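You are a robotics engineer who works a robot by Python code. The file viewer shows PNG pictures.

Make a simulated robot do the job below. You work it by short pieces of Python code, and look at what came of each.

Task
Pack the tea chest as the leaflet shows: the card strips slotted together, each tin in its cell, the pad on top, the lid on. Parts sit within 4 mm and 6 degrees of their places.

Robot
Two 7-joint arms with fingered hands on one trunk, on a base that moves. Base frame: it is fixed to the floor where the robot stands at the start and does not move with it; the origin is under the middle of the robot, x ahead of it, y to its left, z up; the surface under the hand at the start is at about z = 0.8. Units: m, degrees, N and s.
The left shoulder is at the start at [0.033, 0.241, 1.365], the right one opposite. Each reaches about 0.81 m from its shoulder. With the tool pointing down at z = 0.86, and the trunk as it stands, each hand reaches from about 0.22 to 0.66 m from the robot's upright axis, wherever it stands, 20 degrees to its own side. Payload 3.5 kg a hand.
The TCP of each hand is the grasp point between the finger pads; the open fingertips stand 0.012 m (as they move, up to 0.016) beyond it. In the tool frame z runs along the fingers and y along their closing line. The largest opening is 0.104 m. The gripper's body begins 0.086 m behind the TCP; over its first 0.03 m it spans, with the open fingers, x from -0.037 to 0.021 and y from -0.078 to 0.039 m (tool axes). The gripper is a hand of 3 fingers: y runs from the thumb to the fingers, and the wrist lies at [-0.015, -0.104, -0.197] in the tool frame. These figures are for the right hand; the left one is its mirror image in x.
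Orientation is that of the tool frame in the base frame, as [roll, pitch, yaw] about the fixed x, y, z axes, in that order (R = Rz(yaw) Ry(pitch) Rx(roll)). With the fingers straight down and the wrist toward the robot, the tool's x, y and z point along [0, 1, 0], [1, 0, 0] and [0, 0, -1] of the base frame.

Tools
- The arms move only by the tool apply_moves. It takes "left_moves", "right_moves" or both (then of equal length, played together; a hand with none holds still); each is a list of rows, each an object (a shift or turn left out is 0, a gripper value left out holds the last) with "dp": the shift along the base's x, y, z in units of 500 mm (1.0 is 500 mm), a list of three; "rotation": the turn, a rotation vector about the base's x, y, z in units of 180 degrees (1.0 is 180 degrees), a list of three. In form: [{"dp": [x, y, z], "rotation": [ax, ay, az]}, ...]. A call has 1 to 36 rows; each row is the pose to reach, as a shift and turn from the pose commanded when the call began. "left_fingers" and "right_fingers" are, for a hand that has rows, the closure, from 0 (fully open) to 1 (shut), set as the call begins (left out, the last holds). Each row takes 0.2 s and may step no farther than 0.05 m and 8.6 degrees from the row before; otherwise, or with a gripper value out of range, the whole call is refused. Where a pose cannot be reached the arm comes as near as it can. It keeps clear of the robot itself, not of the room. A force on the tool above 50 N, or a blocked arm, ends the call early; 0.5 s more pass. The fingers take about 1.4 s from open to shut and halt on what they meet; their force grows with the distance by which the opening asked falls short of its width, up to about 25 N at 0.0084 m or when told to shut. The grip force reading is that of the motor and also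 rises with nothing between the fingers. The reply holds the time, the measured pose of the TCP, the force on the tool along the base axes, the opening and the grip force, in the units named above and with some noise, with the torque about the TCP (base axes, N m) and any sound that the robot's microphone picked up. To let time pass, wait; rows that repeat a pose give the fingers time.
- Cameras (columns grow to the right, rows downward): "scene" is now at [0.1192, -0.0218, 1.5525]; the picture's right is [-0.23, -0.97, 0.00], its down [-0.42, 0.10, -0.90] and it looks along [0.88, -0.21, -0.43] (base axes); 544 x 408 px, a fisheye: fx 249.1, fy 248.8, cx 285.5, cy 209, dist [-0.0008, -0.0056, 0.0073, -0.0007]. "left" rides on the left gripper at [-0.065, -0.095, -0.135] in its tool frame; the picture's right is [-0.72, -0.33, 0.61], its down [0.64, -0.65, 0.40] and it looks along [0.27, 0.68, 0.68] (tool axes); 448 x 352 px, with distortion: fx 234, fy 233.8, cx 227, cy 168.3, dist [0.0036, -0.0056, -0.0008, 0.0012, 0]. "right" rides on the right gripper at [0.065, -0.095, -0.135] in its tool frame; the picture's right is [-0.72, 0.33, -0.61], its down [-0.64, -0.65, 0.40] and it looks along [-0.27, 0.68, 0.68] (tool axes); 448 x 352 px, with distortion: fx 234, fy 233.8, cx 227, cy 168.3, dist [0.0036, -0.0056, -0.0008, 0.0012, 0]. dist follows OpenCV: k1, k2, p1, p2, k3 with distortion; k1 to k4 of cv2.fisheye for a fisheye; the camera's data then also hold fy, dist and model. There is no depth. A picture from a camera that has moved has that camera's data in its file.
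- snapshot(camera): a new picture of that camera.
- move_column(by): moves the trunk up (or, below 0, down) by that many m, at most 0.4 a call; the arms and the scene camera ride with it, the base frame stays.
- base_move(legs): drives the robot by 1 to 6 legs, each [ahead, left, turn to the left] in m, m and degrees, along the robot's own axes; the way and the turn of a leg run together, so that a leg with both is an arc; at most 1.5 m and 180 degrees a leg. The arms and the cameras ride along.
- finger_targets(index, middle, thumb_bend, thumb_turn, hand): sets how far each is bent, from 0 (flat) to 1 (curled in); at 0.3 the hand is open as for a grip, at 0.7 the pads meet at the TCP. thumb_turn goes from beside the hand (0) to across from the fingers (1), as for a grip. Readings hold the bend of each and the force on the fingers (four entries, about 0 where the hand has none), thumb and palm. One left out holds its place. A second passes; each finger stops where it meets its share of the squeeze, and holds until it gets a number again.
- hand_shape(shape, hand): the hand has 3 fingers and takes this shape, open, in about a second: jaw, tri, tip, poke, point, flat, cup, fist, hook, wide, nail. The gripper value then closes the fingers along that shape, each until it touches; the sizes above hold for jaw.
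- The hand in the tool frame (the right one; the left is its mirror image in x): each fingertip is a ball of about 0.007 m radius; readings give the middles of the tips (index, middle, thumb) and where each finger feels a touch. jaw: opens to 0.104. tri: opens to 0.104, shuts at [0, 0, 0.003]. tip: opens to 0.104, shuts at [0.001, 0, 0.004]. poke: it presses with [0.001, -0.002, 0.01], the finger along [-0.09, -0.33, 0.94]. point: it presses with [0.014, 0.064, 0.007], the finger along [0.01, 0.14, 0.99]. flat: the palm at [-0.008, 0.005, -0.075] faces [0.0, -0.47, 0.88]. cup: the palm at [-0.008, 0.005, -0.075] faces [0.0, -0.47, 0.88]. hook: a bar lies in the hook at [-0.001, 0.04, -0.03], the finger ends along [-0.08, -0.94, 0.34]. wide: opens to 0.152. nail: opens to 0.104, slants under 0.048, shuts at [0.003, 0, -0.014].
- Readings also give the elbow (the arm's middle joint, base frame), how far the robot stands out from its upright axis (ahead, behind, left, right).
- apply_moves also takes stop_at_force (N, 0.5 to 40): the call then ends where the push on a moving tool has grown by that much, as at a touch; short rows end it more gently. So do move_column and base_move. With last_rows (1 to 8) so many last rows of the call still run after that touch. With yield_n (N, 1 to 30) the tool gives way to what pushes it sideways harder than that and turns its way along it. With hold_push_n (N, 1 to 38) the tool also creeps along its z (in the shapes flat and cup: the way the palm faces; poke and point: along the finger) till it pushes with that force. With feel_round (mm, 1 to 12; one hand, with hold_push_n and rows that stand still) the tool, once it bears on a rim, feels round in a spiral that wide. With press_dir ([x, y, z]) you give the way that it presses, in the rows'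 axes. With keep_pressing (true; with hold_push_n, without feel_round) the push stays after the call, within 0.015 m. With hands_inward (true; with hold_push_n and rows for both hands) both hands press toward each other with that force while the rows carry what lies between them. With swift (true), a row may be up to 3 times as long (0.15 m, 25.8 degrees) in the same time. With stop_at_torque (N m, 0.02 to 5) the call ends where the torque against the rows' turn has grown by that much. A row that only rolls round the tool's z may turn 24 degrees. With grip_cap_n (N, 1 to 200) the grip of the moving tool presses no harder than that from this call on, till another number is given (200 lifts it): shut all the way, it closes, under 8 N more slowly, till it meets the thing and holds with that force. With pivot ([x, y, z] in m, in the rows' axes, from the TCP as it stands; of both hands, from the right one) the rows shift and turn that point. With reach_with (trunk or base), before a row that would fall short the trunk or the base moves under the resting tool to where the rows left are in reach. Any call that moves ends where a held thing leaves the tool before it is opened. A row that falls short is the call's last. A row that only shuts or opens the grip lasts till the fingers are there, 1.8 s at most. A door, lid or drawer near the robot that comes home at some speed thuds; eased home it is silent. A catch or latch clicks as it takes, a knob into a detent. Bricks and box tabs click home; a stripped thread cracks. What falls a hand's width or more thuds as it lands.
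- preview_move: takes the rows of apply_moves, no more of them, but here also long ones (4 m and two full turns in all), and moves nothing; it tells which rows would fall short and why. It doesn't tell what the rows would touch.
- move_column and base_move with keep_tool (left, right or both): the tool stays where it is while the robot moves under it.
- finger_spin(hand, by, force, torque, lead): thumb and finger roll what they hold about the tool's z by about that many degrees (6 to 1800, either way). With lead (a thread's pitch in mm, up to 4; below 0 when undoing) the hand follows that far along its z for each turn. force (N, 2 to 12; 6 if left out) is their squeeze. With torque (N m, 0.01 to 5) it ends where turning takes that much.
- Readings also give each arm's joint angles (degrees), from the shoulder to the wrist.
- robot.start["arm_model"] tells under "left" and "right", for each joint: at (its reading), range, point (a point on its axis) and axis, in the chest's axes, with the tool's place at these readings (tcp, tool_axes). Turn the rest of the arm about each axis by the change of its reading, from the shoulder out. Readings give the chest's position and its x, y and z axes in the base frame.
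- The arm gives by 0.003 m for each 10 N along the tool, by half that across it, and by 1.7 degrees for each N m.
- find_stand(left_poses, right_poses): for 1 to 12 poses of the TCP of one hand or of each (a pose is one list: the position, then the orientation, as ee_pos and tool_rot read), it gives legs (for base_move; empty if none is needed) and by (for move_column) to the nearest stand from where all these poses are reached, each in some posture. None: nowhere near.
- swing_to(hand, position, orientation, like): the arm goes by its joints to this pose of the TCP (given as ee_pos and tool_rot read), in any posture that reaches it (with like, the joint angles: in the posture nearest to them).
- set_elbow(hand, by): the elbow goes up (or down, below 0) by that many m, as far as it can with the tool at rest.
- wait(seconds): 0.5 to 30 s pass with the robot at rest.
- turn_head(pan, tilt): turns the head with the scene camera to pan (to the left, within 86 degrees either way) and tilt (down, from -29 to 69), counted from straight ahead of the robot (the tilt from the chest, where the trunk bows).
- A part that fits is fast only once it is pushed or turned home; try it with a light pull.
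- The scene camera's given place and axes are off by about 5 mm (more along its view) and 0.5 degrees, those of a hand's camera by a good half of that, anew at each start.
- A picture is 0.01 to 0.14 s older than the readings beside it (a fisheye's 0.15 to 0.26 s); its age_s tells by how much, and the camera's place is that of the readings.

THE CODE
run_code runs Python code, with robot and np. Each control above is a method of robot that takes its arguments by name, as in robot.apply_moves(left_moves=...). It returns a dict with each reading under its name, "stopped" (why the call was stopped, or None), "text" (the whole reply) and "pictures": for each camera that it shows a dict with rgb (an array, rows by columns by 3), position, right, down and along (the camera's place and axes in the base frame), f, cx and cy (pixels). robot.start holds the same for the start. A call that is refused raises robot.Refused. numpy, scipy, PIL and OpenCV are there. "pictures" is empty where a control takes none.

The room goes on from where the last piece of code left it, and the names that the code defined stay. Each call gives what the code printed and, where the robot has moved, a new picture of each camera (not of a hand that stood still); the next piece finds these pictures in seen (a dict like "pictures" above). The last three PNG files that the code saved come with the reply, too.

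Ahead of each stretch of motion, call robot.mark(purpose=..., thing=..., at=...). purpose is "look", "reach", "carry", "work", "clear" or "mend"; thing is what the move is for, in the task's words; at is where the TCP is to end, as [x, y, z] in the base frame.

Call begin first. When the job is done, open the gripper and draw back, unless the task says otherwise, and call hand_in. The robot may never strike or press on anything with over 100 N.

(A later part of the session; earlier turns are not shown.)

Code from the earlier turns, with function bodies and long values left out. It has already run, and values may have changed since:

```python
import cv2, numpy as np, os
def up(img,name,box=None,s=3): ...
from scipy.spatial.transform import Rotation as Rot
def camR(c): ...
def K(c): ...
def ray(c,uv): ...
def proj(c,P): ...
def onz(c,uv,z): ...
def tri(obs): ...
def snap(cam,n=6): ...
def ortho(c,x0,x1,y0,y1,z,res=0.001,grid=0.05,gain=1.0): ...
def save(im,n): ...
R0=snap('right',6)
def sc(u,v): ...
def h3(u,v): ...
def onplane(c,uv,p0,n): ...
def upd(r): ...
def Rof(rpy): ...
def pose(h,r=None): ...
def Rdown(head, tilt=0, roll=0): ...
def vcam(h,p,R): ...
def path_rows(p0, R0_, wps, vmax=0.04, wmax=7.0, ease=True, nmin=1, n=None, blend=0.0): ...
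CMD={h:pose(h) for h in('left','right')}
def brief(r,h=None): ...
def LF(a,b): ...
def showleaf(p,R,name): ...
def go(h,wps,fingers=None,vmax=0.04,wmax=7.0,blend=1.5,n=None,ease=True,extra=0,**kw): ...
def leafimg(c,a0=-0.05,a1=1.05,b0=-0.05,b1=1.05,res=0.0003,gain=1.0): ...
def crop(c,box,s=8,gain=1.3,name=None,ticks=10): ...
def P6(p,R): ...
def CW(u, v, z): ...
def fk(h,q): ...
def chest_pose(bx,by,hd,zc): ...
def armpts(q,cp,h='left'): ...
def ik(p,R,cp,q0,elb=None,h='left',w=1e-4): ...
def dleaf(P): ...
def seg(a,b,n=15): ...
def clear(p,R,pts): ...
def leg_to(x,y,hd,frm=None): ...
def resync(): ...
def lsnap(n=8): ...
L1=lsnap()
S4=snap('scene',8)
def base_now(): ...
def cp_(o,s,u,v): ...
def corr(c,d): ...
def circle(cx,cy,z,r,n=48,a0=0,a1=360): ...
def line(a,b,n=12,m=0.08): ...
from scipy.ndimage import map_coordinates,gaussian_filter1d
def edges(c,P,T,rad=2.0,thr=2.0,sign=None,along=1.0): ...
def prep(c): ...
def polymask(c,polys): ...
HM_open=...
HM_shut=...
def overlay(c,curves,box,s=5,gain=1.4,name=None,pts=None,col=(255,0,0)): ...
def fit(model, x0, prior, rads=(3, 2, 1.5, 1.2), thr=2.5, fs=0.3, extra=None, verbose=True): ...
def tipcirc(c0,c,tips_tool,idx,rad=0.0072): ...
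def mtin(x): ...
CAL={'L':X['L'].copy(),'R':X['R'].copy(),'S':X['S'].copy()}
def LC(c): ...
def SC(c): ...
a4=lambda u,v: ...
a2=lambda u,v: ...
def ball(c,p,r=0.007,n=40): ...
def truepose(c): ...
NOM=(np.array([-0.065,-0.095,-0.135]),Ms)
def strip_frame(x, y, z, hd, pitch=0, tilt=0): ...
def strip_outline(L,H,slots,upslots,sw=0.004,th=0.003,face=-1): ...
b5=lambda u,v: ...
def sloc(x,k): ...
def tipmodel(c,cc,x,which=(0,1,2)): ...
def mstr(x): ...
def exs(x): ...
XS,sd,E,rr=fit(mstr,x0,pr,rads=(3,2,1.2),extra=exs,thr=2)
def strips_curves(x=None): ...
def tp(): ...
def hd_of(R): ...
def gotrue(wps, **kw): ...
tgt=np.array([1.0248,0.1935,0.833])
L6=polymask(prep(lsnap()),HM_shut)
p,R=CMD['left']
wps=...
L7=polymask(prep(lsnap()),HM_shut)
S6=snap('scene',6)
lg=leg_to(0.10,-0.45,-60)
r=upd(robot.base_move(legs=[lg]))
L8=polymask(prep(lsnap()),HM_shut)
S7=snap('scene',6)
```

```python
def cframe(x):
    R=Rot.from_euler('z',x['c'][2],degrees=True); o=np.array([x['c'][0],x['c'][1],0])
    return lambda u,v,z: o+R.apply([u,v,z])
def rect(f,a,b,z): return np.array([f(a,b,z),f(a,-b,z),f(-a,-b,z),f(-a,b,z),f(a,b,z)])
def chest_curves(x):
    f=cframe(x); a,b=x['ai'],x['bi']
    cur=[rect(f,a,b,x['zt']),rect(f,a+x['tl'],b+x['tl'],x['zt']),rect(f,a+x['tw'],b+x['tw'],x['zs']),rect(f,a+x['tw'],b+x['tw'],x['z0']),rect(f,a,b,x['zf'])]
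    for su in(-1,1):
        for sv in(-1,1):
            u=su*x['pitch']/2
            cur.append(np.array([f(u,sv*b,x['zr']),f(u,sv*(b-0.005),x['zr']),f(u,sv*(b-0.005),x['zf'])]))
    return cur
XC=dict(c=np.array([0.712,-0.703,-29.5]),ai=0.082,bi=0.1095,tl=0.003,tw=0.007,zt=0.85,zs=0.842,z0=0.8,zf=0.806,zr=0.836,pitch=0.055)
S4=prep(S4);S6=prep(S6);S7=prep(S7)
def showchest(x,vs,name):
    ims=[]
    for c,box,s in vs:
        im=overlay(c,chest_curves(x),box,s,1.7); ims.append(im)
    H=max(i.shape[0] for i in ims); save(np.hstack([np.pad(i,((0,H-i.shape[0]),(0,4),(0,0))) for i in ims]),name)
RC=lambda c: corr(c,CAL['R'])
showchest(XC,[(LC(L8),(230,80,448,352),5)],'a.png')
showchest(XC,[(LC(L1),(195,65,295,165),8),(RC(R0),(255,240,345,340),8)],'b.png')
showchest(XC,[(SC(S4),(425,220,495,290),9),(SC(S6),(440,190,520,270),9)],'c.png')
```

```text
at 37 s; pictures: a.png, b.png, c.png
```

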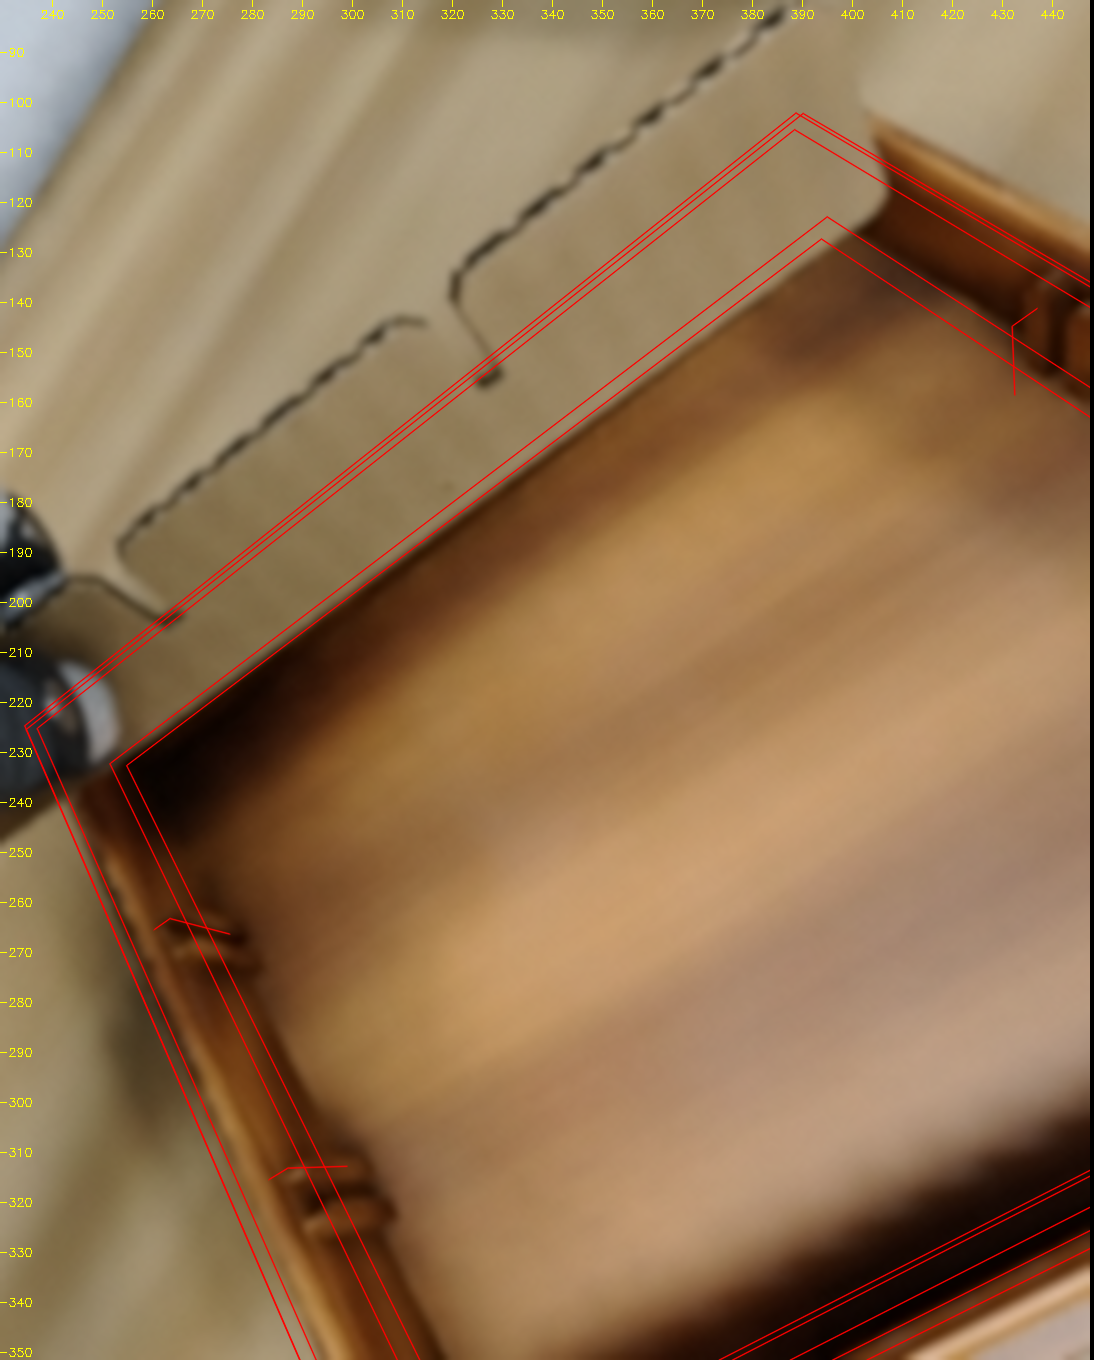

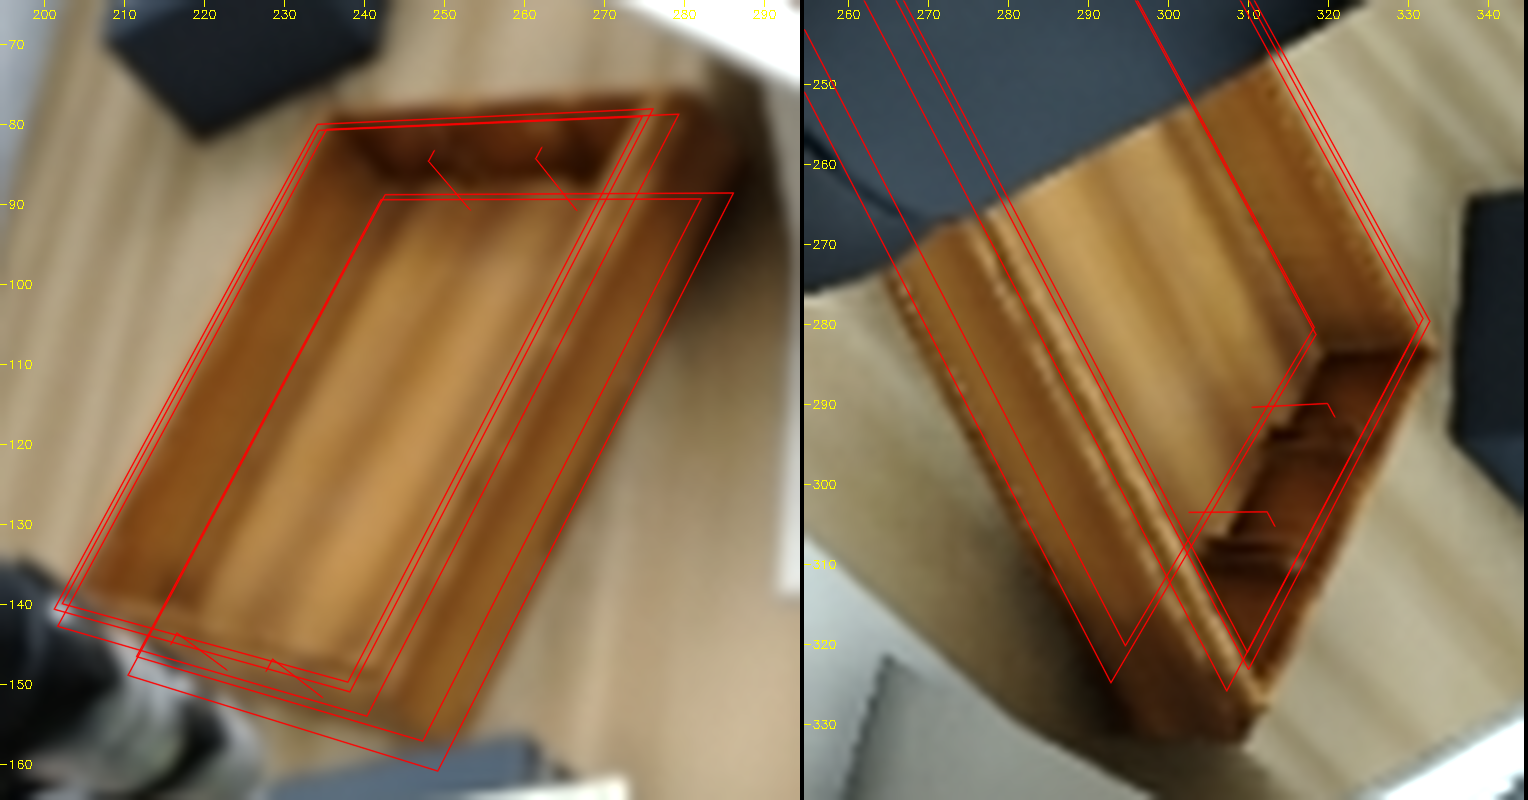

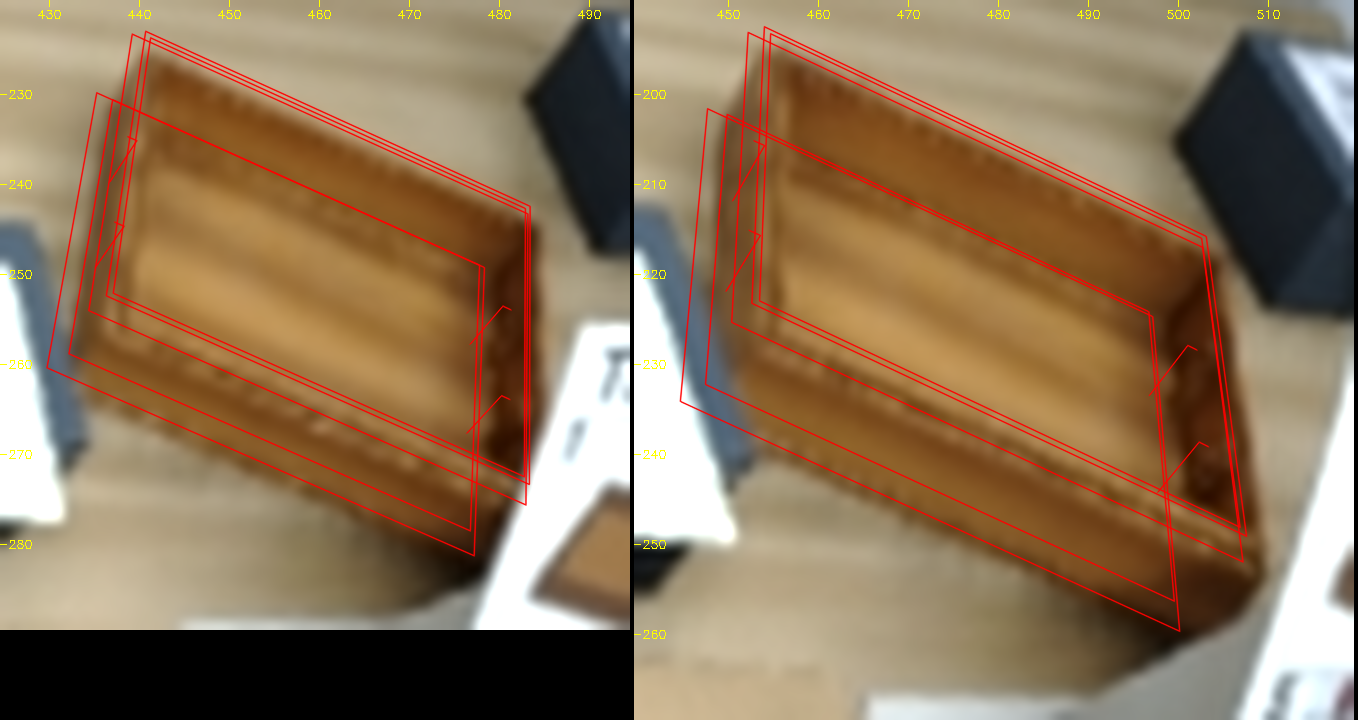

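```python
f=cframe(XC); XC['c'][:2]=f(-0.005,-0.008,0)[:2]
HM_long=[[(148,272),(186,284),(411,120),(398,72),(380,72),(150,262)]]
polymask(L8,HM_shut+HM_long)
def cat(segs): return np.vstack([a for a,b in segs]),np.vstack([b for a,b in segs])
def chest_edges(x,names,n=14):
    f=cframe(x); a,b=x['ai'],x['bi']; segs=[]
    for nm in names:
        side,kind=nm[0],nm[1:]
        off,z={'in':(0,x['zt']),'out':(x['tl'],x['zt']),'sh':(x['tw'],x['zs']),'bot':(x['tw'],x['z0']),'fl':(0,x['zf'])}[kind]
        A,B=a+off,b+off
        p0,p1={'B':((A,B),(A,-B)),'F':((-A,B),(-A,-B)),'L':((A,B),(-A,B)),'R':((A,-B),(-A,-B))}[side]
        P,T=line(f(*p0,z),f(*p1,z),n,0.06)
        if side in 'LR' and kind=='fl':
            u=np.linspace(0.06,0.94,n)*2*A-A; k=np.abs(np.abs(u)-0.0275)>0.012; P,T=P[k],T[k]
        segs.append((P,T))
    return cat(segs)
cviews={'L8':(L8,'L',['Lout','Rout','Rfl','Fin','Lfl'],24),'L1':(L1,'L',['Bout','Rout','Rfl','Fbot','Bfl'],12),'R0':(R0,'R',['Bout','Rout','Rfl','Fbot','Bfl'],12),
 'S4':(S4,'S',['Bout','Rout','Rfl','Fbot','Bfl'],10),'S6':(S6,'S',['Bout','Rout','Rfl','Fbot','Bfl'],10)}
polymask(R0,[[(448-a,b) for a,b in HM_open[0]],[(200,200),(340,200),(340,236),(255,280),(200,280)]])
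def mch(x):
    return [(corr(c,x[t]+x['d'+vn]),*chest_edges(x,nm,n),0.7) for vn,(c,t,nm,n) in cviews.items()]
x0=dict(XC); x0.update(L=CAL['L'],R=CAL['R'],S=CAL['S'])
pr=dict(c=[.005,.005,1],ai=.001,bi=.001,tl=.001,tw=.002,zt=.004,z0=.002,zf=.003,R=[.0015]*3+[.003]*3,S=[.002]*3+[.003]*3)
for vn in cviews: x0['d'+vn]=np.zeros(6); pr['d'+vn]=[.0004]*3+[.0008]*3
XC1,sd,E,rr=fit(mch,x0,pr,rads=(3,2,1.2),thr=2)
for k in sd: print(k,np.round(XC1[k],4),np.round(sd[k],4))
print([np.median(np.abs(a)).round(2) for a in rr])
showchest(XC1,[(corr(L8,XC1['L']+XC1['dL8']),(230,80,448,352),5)],'a.png')
showchest(XC1,[(corr(L1,XC1['L']+XC1['dL1']),(195,65,295,165),8),(corr(R0,XC1['R']+XC1['dR0']),(255,240,345,340),8)],'b.png')
# strip in hand
def toolcam(c):
    c=dict(c); c['position']=NOM[0].copy(); c['right'],c['down'],c['along']=NOM[1].T; return corr(c,CAL['L'])
RT=Rot.from_matrix(np.array([[0,1,0],[1,0,0],[0,0,-1.]]))  # strip axes (n,l,up) in the tool frame
def sframe(s):
    return np.array(s[:3]),Rot.from_rotvec(np.radians(s[3:6]))*RT
SH,SLL,SLS,STH=0.0362,0.216,0.1606,0.003
def strip_edges(o,R,long=True,top=True):
    L=SLL if long else SLS; f=lambda a,b,n=-STH/2:o+R.apply([n,a,b])
    segs=[line(f(-L/2,-SH),f(L/2,-SH),36,0.04),line(f(-L/2,0),f(-L/2,-SH),8,0.2),line(f(L/2,0),f(L/2,-SH),8,0.2)]
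    if top:
        if long: segs+=[line(f(-L/2,0,STH/2),f(-.055,0,STH/2),8,0.15),line(f(-.055,0,STH/2),f(0,0,STH/2),8,0.15),line(f(.055,0,STH/2),f(L/2,0,STH/2),8,0.15)]
        else: segs+=[line(f(-L/2,0,STH/2),f(L/2,0,STH/2),24,0.05)]
    return cat(segs)
HM_grip=[[(0,145),(100,120),(150,106),(175,119),(220,155),(245,190),(245,208),(256,215),(256,234),(225,248),(205,257),(130,236),(50,325),(40,352),(0,352)]]
def fit_held(cs,s0,long=True,sg=(.003,.0007,.003,1.5,1.5,1.5),ex=None):
    cs=[polymask(dict(c),HM_grip) for c in cs]
    def m(x):
        o,R=sframe(x['s']); return [(toolcam(c),*strip_edges(o,R,long),0.7) for c in cs]
    X_,sd,E,rr=fit(m,dict(s=np.array(s0,float)),dict(s=sg),rads=(5,3,1.5),thr=1.5,extra=ex)
    print('held',X_['s'],sd['s']); return X_['s']
def held_curves(s,long=True):
    o,R=sframe(s); pp=0.055
    return [o+R.apply(strip_outline(SLL,SH,[-pp,0,pp],True) if long else strip_outline(SLS,SH,[-pp/2,pp/2],False))]
HS=fit_held([L7,L8],[-0.021,-0.001,-0.0065,0,0,0])
overlay(toolcam(L7),held_curves(HS),(130,40,448,320),4,1.4,'c.png')
```

```text
n 208 med|r| 0.142 cost 27.2
c [  0.7053  -0.7089 -28.6683] [0.0007 0.0006 0.1674]
ai 0.0825 0.0007
bi 0.1093 0.0005
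tl 0.0042 0.0005
tw 0.0074 0.0014
zt 0.847 0.0012
z0 0.7998 0.0015
zf 0.808 0.0012
R [ 0.0001  0.0015  0.0023 -0.0033  0.0018 -0.0045] [0.0012 0.0013 0.0014 0.0019 0.002  0.0026]
S [-0.0012  0.0019 -0.0066  0.0014  0.0068  0.0007] [0.0018 0.0016 0.0017 0.0021 0.0017 0.0022]
dL8 [-0.0001  0.0001  0.0001 -0.0002 -0.0002  0.0001] [0.0004 0.0004 0.0004 0.0008 0.0008 0.0008]
dL1 [ 0.0001 -0.0002 -0.0001  0.0007  0.0005  0.    ] [0.0004 0.0004 0.0004 0.0006 0.0007 0.0008]
dR0 [ 0.     -0.0001  0.0001  0.0002  0.0001 -0.0001] [0.0004 0.0004 0.0004 0.0008 0.0008 0.0008]
dS4 [ 0.     -0.0001 -0.      0.0002  0.0003 -0.0002] [0.0004 0.0004 0.0004 0.0007 0.0007 0.0007]
dS6 [-0.0001  0.      0.0001 -0.     -0.0003  0.0001] [0.0004 0.0004 0.0004 0.0007 0.0007 0.0007]
[np.float64(0.14), np.float64(0.1), np.float64(0.15), np.float64(0.16), np.float64(0.16)]
n 135 med|r| 0.337 cost 49.8
held [-0.0174 -0.0008 -0.0099  7.3849 -1.388   1.9492] [0.0005 0.0003 0.0003 0.263  0.348  0.2451]
at 37 s; pictures: a.png, b.png, c.png
```

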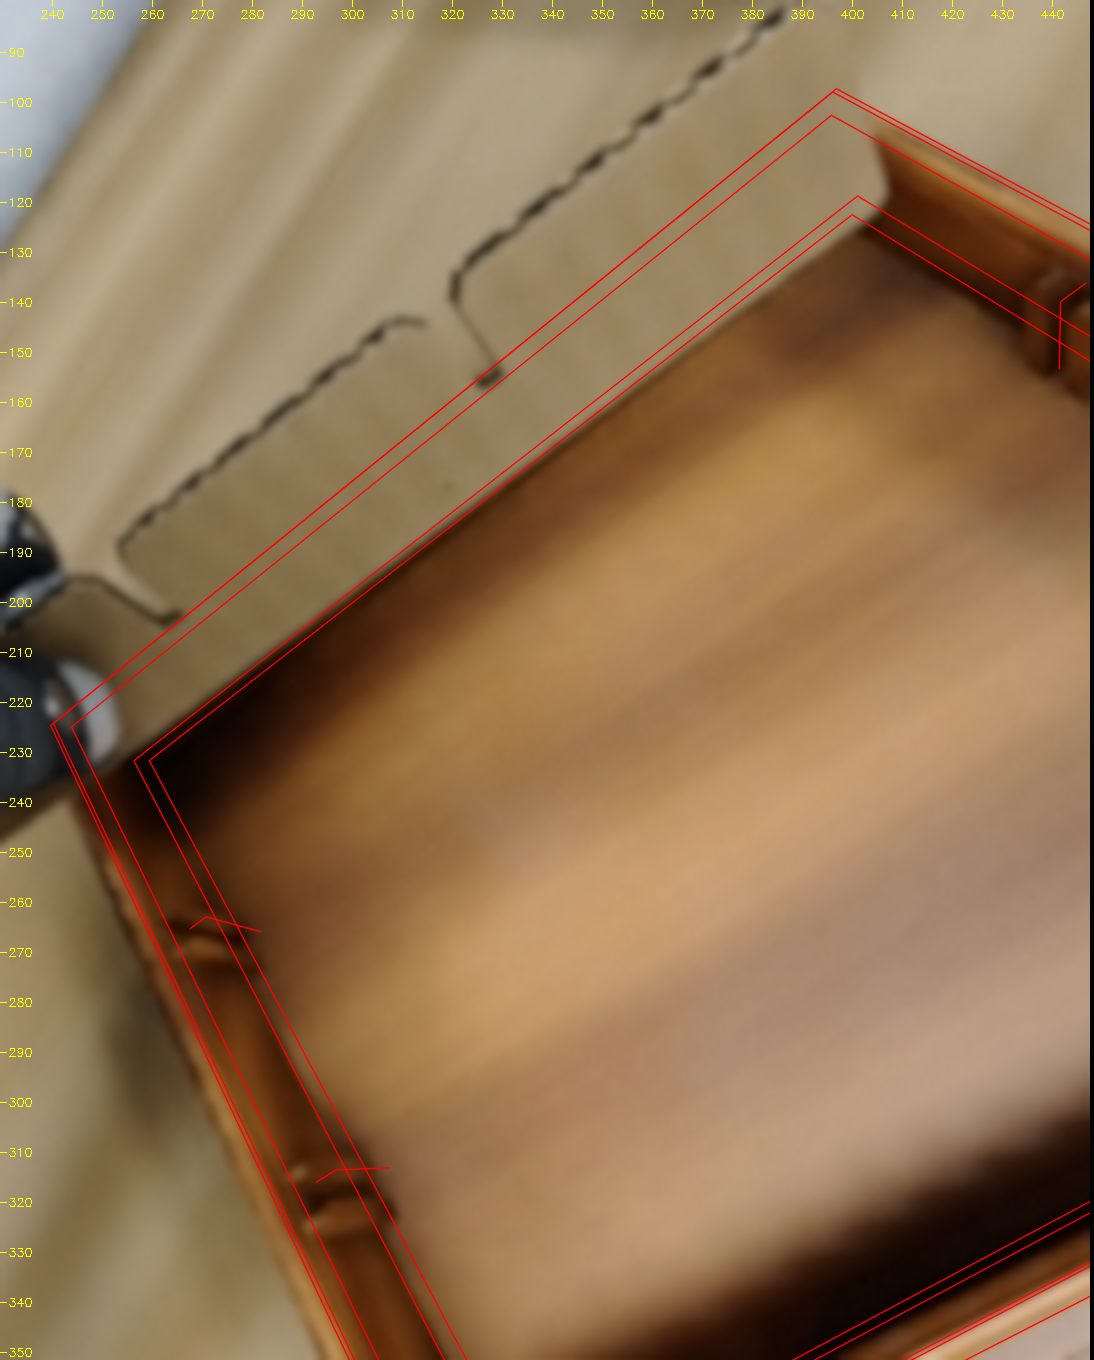

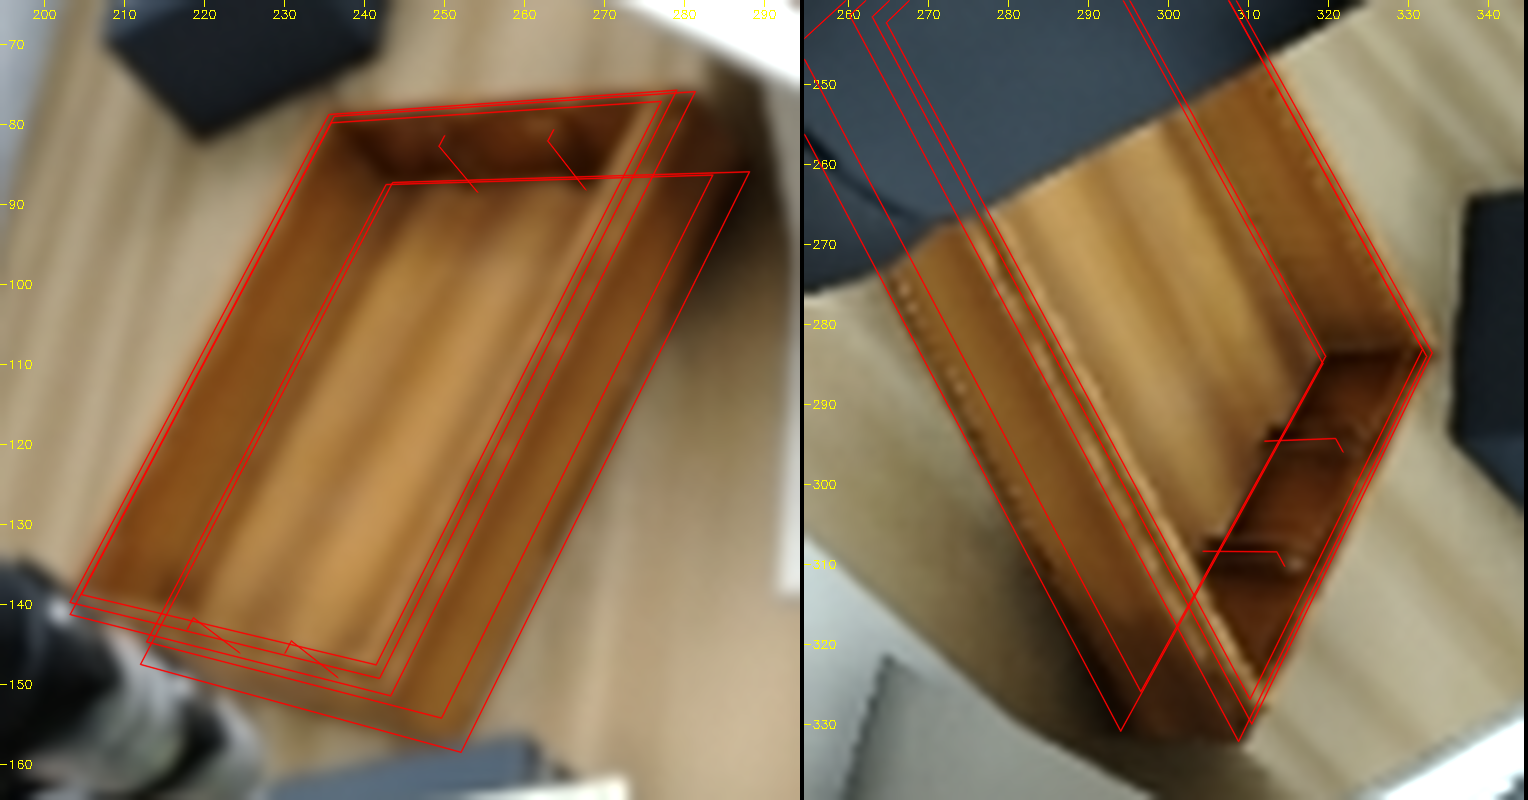

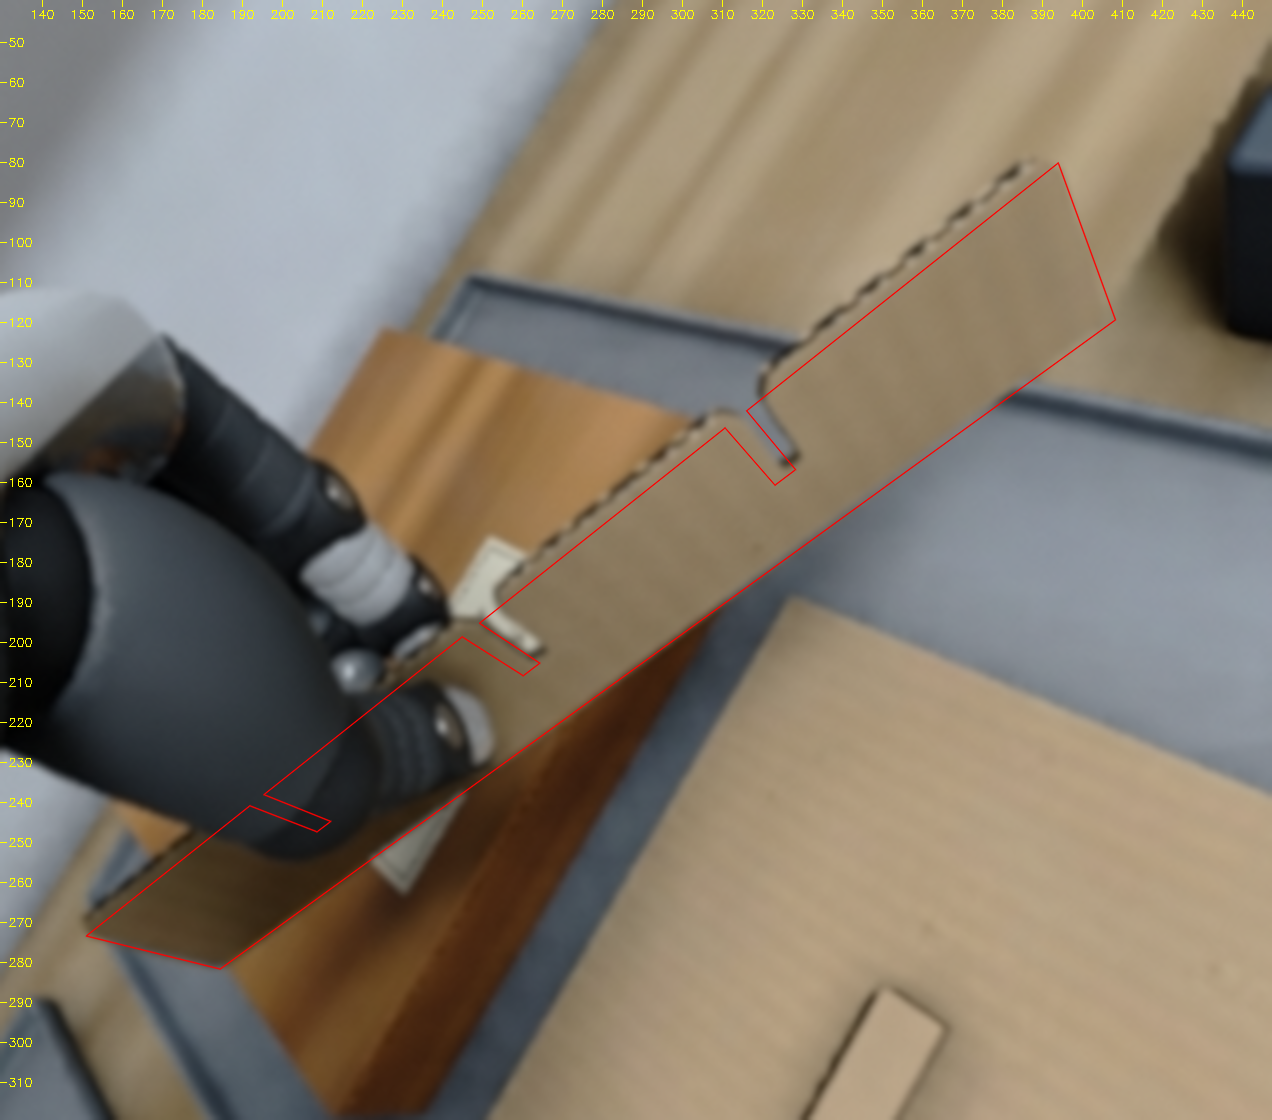

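```python
def blob(c,q,r=3,dark=True):
    g=c['flt'].mean(2); x,y=int(round(q[0])),int(round(q[1])); W=g[y-r:y+r+1,x-r:x+r+1]
    W=(np.median(W)-W) if dark else (W-np.median(W)); W=np.clip(W-0.45*W.max(),0,None)
    yy,xx=np.mgrid[-r:r+1,-r:r+1]; return np.array([x+(W*xx).sum()/W.sum(),y+(W*yy).sum()/W.sum()])
c7=lambda u,v:cp_((130,40),4,u,v)
sp=[blob(L8,c7(791,463)),blob(L8,c7(536,655))]; print(sp,[blob(L7,c7(791,463)),blob(L7,c7(536,655))])
def fit_held(cs,s0,long=True,sg=(.003,.0007,.003,6,2,2),pts=(),scn=(),rads=(4,2,1.2),free={}):
    cs=[polymask(dict(c),HM_grip) for c in cs]
    def m(x):
        o,R=sframe(x['s']); out=[(toolcam(c),*strip_edges(o,R,long),0.6) for c in cs]
        for cs_,cl in scn:
            p,Rt=truepose(cl); P,T=strip_edges(p+Rt.apply(o),Rt*R,long); out.append((corr(cs_,CAL['S']+x['dS']),P,T,0.3))
        return out
    def ex(x):
        o,R=sframe(x['s']); tc=toolcam(cs[0])
        return np.concatenate([[]]+[(proj(tc,o+R.apply([n,l,z+x['sd']]))[0]-q)/0.2 for (n,l,z),q in pts])
    X_,sd,E,rr=fit(m,dict(s=np.array(s0,float),sd=0.,dS=np.zeros(6)),dict(s=sg,sd=0.001,dS=[.002]*3+[.002]*3),rads=rads,thr=1.5,extra=ex)
    print('held',X_['s'],sd['s'],X_['sd'],ex(X_)*0.2,[np.median(np.abs(a)).round(2) for a in rr]); return X_['s']
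pts=[((0,-0.055,-0.018),sp[0]),((0,0,-0.018),sp[1])]
HS=fit_held([L7,L8],[-0.021,-0.001,-0.0065,7,0,0],pts=pts)
HS2=fit_held([L7,L8],HS,pts=pts,scn=[(S6,L7),(S7,L8)])
overlay(toolcam(L8),held_curves(HS),(130,40,448,320),4,1.4,'a.png')
p,Rt=truepose(L8)
overlay(SC(S7),[p+Rt.apply(P) for P in held_curves(HS)],(310,140,410,200),12,1.4,'b.png')
```

```text
[array([327.4229, 155.1736]), array([263.0865, 203.3171])] [array([327.2186, 154.4056]), array([263.7574, 203.083 ])]
n 122 med|r| 0.3 cost 24.5
held [-0.0199 -0.0016 -0.0099  6.3681 -0.349   1.3759] [0.0001 0.0002 0.0003 0.2504 0.1703 0.1114] 0.0008464127034503942 [-0.2591 -0.0688  0.2821  0.0489] [np.float64(0.31), np.float64(0.27)]
n 263 med|r| 0.343 cost 26.7
held [-0.0199 -0.0011 -0.0116  8.7729 -0.6182  1.6858] [0.0001 0.0002 0.0002 0.2503 0.1471 0.0997] -0.000246068482671095 [-0.0529 -0.1613  0.094   0.14  ] [np.float64(0.38), np.float64(0.21), np.float64(0.32), np.float64(0.4)]
at 37 s; pictures: a.png, b.png
```

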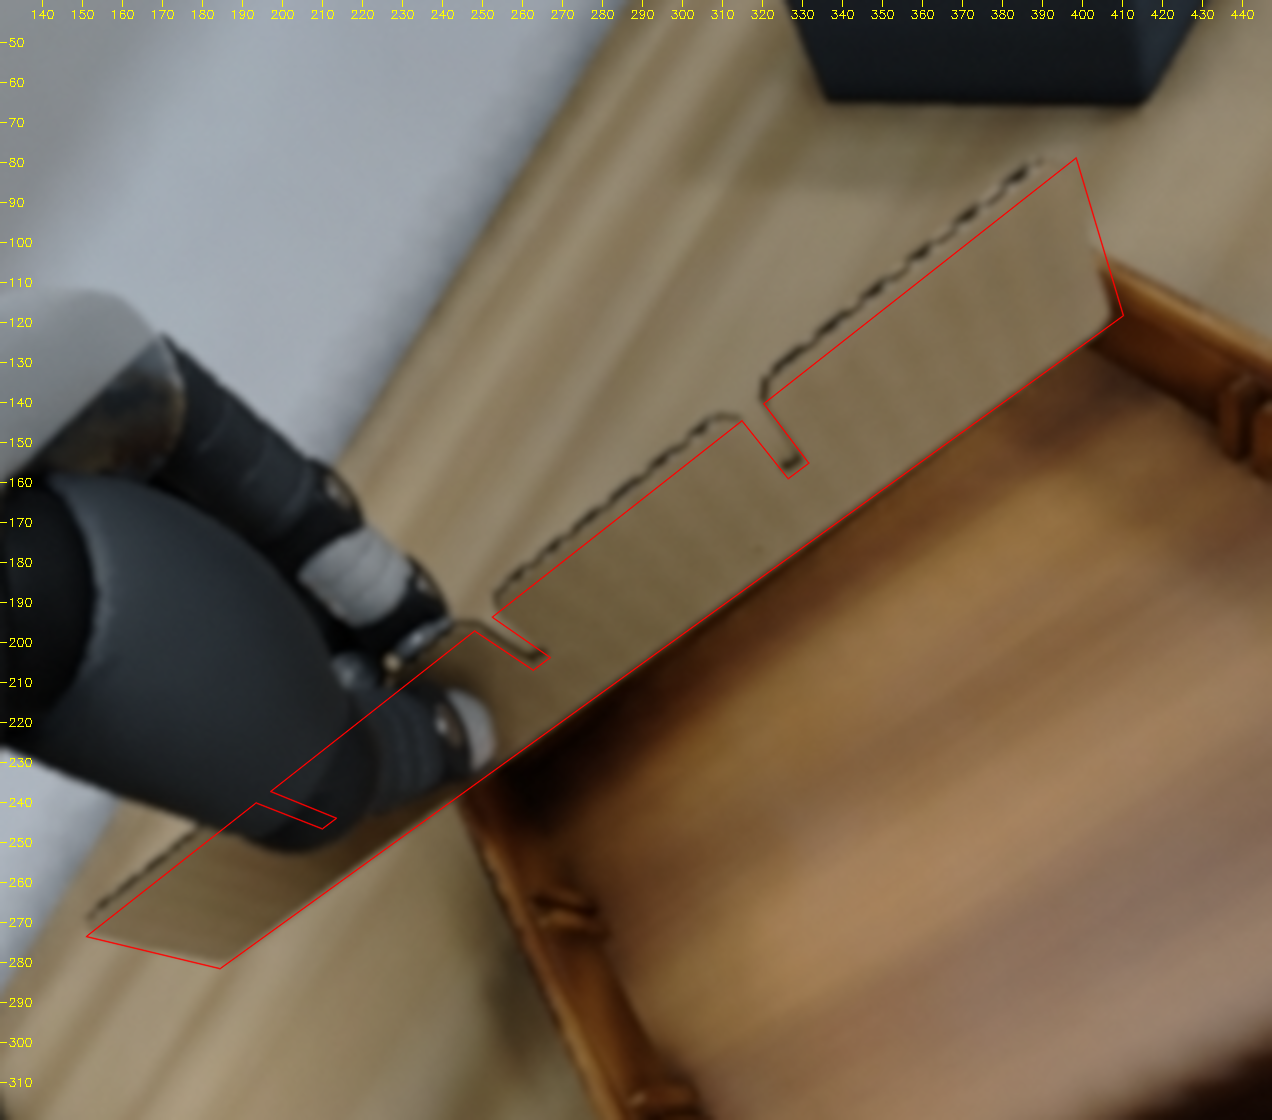

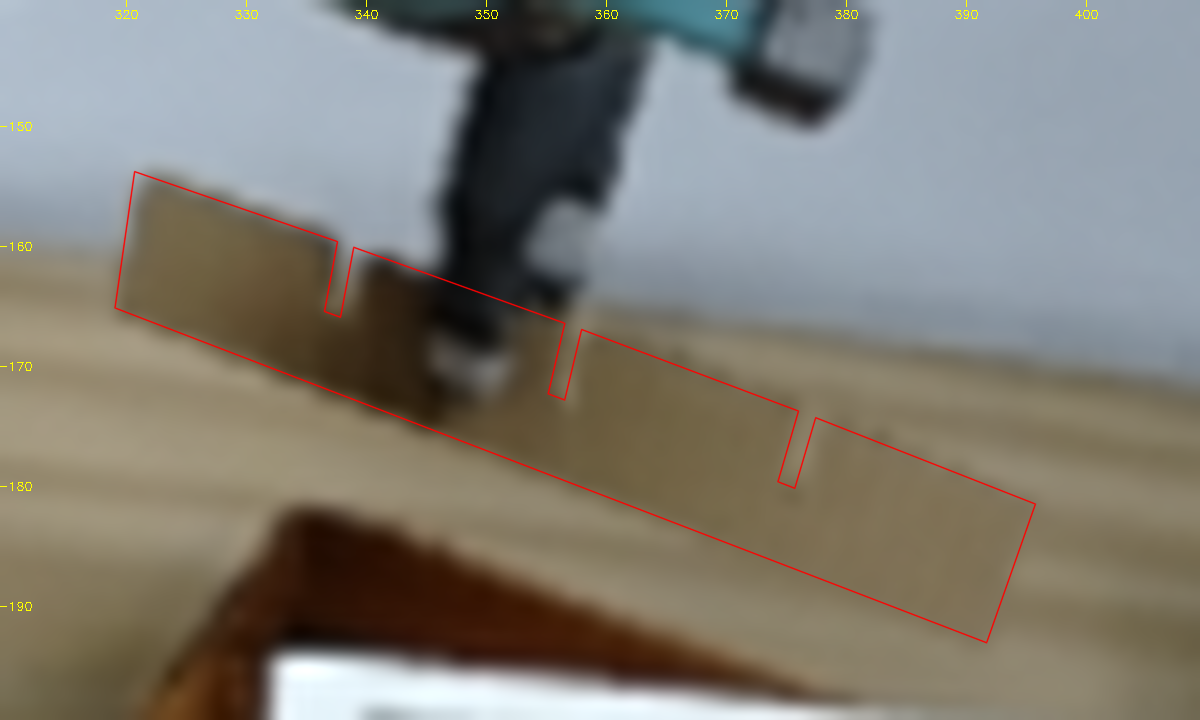

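```python
a=crop(L6,(300,65,420,175),7,2.0); b=crop(L7,(300,65,420,175),7,1.4); c_=crop(L8,(300,65,420,175),7,1.6)
d=crop(L6,(140,215,260,300),7,2.8); e=crop(L7,(140,215,260,300),7,1.8); g=crop(L8,(140,215,260,300),7,1.8)
save(np.vstack([np.hstack([a,b]),np.hstack([d,e])]),'a.png'); save(np.vstack([c_,g]),'b.png')
```

```text
at 37 s; pictures: a.png, b.png
```

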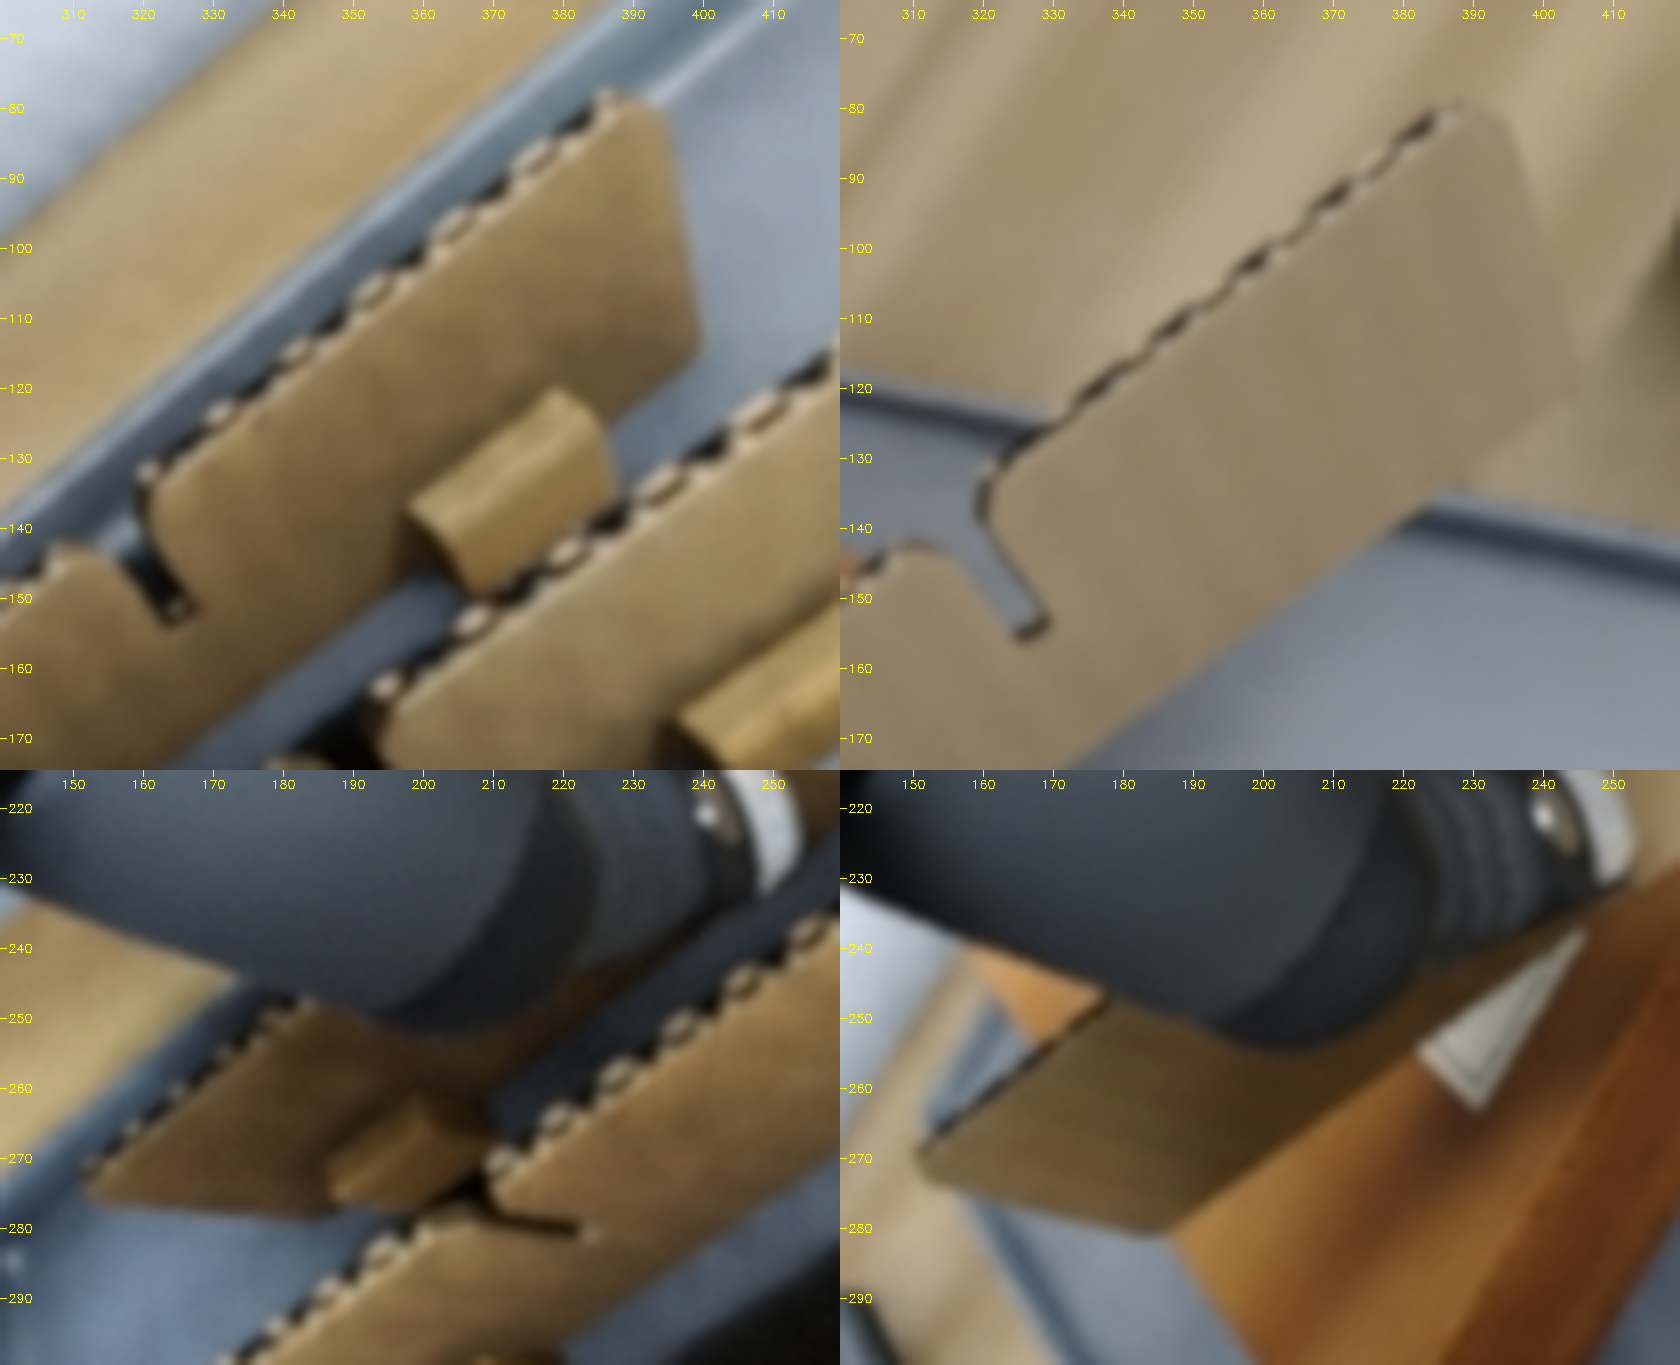

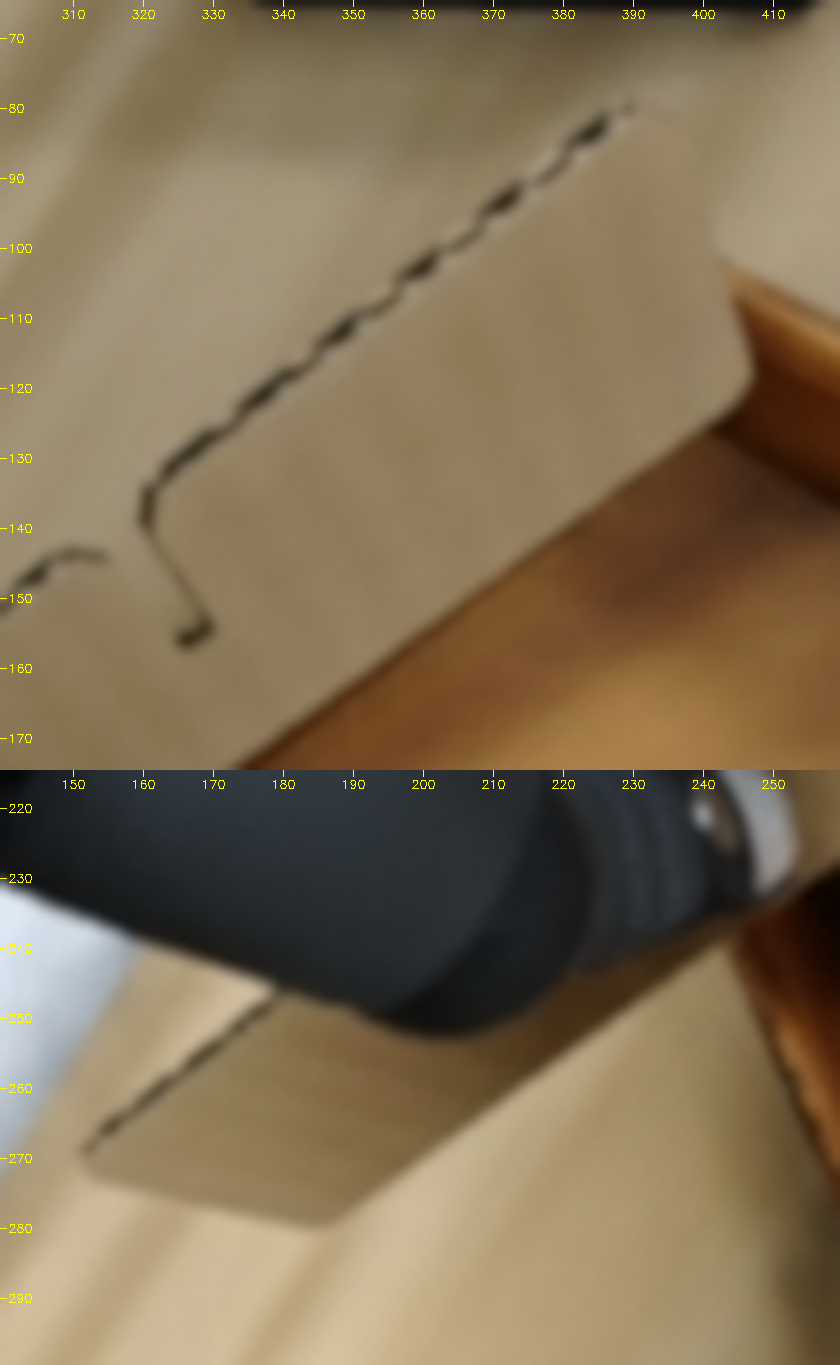

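```python
def ridge(c,P,T,rad=3,along=3,dark=True):
    uv=proj(c,P); t=proj(c,P+T*1e-4)-uv; t/=np.linalg.norm(t,axis=1,keepdims=True); nrm=np.stack([-t[:,1],t[:,0]],1)
    s=np.arange(-rad-3,rad+3.01,0.2); prof=0
    for o in np.linspace(-along,along,9):
        Q=uv[:,None,:]+nrm[:,None,:]*s[None,:,None]+t[:,None,:]*o
        prof=prof+sum(map_coordinates(c['spl'][k],[Q[...,1],Q[...,0]],order=3,mode='nearest',prefilter=False) for k in range(3))/27
    g=gaussian_filter1d(prof,4,axis=1,order=2)*(1 if dark else -1)*25
    g[:,np.abs(s)>rad]=-1e9; i=g.argmax(1)
    return uv+nrm*s[i][:,None],nrm,g[np.arange(len(i)),i]
def fit_held(c,s0,long=True,sg=(.003,.0007,.002,6,2,2),pts=(),rads=(4,2.5,1.2),dims=False,thr=1.5,mask=None,prior0=None):
    c=polymask(dict(c),HM_grip+(mask or [])); tc=toolcam(c); L=SLL if long else SLS
    def topline(x):
        o,R=sframe(x['s']); f=lambda a:o+R.apply([0,a,0])
        return cat([line(f(-L/2+.006),f(-.063),5),line(f(-.047),f(-.008),5),line(f(.075),f(L/2-.004),4)] if long else [line(f(-L/2+.006),f(-0.015),9),line(f(.066),f(L/2-.004),3)])
    s=np.array(s0,float); p0=np.array(s0 if prior0 is None else prior0,float)
    for it,rad in enumerate(rads):
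        q,n,g=ridge(tc,*topline({'s':s}),rad=max(rad,2)); ok=g>1.0
        def m(x):
            o,R=sframe(x['s']); return [(tc,*strip_edges(o,R,long,top=False),0.8)]
        def ex(x):
            o,R=sframe(x['s']); d=((proj(tc,topline(x)[0])-q)*n).sum(1)[ok]
            return np.concatenate([np.sign(d)*np.sqrt(np.log1p((d/0.4)**2))*0.8,(x['s']-p0)/np.array(sg)]+[(proj(tc,o+R.apply([n_,l,z+x['sd']]))[0]-qq)/0.25 for (n_,l,z),qq in pts])
        X_,sd,E,rr=fit(m,dict(s=s,sd=0.),dict(s=np.array(sg)*10,sd=0.001),rads=(rad,),thr=thr,extra=ex,verbose=False); s=X_['s']
    print('held',s,'sd',sd['s'],round(X_['sd'],4),'res',np.round(rr[0],1),'top',np.round(ex(X_),1))
    fit_held.E=np.vstack([E[0][0][E[0][2]],q[ok]]); return s
HS=fit_held(L8,[-0.0195,-0.0005,-0.007,8,0,0],pts=pts)
overlay(toolcam(L8),held_curves(HS),(130,40,448,320),4,1.4,'a.png',pts=fit_held.E)
H6=fit_held(L6,[-0.021,-0.0005,-0.007,0,0,0],thr=2.5)
overlay(toolcam(L6),held_curves(H6),(130,40,448,320),4,1.8,'b.png',pts=fit_held.E)
p,R=truepose(L6); o,Rs=sloc(XS,'LB'); print('expected before lift',R.inv().apply(o-p),np.degrees(((R.inv()*Rs)*RT.inv()).as_rotvec()))
```

```text
held [-0.0199  0.     -0.0104  9.6061 -0.2458  1.4178] sd [0.0002 0.0002 0.0002 0.2701 0.1646 0.1062] -0.0004 res [-0.3 -0.4 -0.3 -0.4 -0.4 -0.3 -0.   0.   0.1  0.1  0.2  0.2  0.2  0.3  0.3  0.3  0.4  0.4  0.4  0.4  0.4  0.4 -0.4 -0.4 -0.3 -0.3 -0.3 -0.2 -0.1
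 -0.   0.   0.1  0.1 -0.1 -0.9 -0.1 -0.5 -0.2  0.   0.1  0.4  0.6  0.8  1.1] top [ 0.3  0.3  0.3 -0.4 -0.4 -0.4 -0.1 -0.4 -0.4 -0.4  0.3  0.3 -0.1 -0.1 -0.1  0.8 -1.7  0.3 -0.1  0.7 -1.7  0.2  1.4 -0.4]
held [-0.0206 -0.001  -0.0064 -1.8408  0.0947 -0.4279] sd [0.0007 0.0003 0.0004 0.2705 0.495  0.313 ] 0.0 res [ 0.2 -0.5 -0.4 -0.8  0.1 -0.   0.   0.2  0.  -0.   0.2  0.1 -0.  -0.  -0.  -0.1  0.   0.1 -0.2  0.2 -0.1 -0.2 -0.6 -0.  -0.1 -0.   0.1  0.1 -0.1
  0.1  0.  -0.   0.1  0.  -0.1 -0.1  0.1 -0.  -0.2] top [-0.  -0.  -0.  -0.   0.4 -0.  -0.  -0.  -0.4 -0.   0.4  0.4  0.1 -0.8  0.3 -0.3  0.  -0.2]
expected before lift [-0.0209  0.0003 -0.0069] [-0.0419 -0.0275 -0.4296]
at 37 s; pictures: a.png, b.png
```

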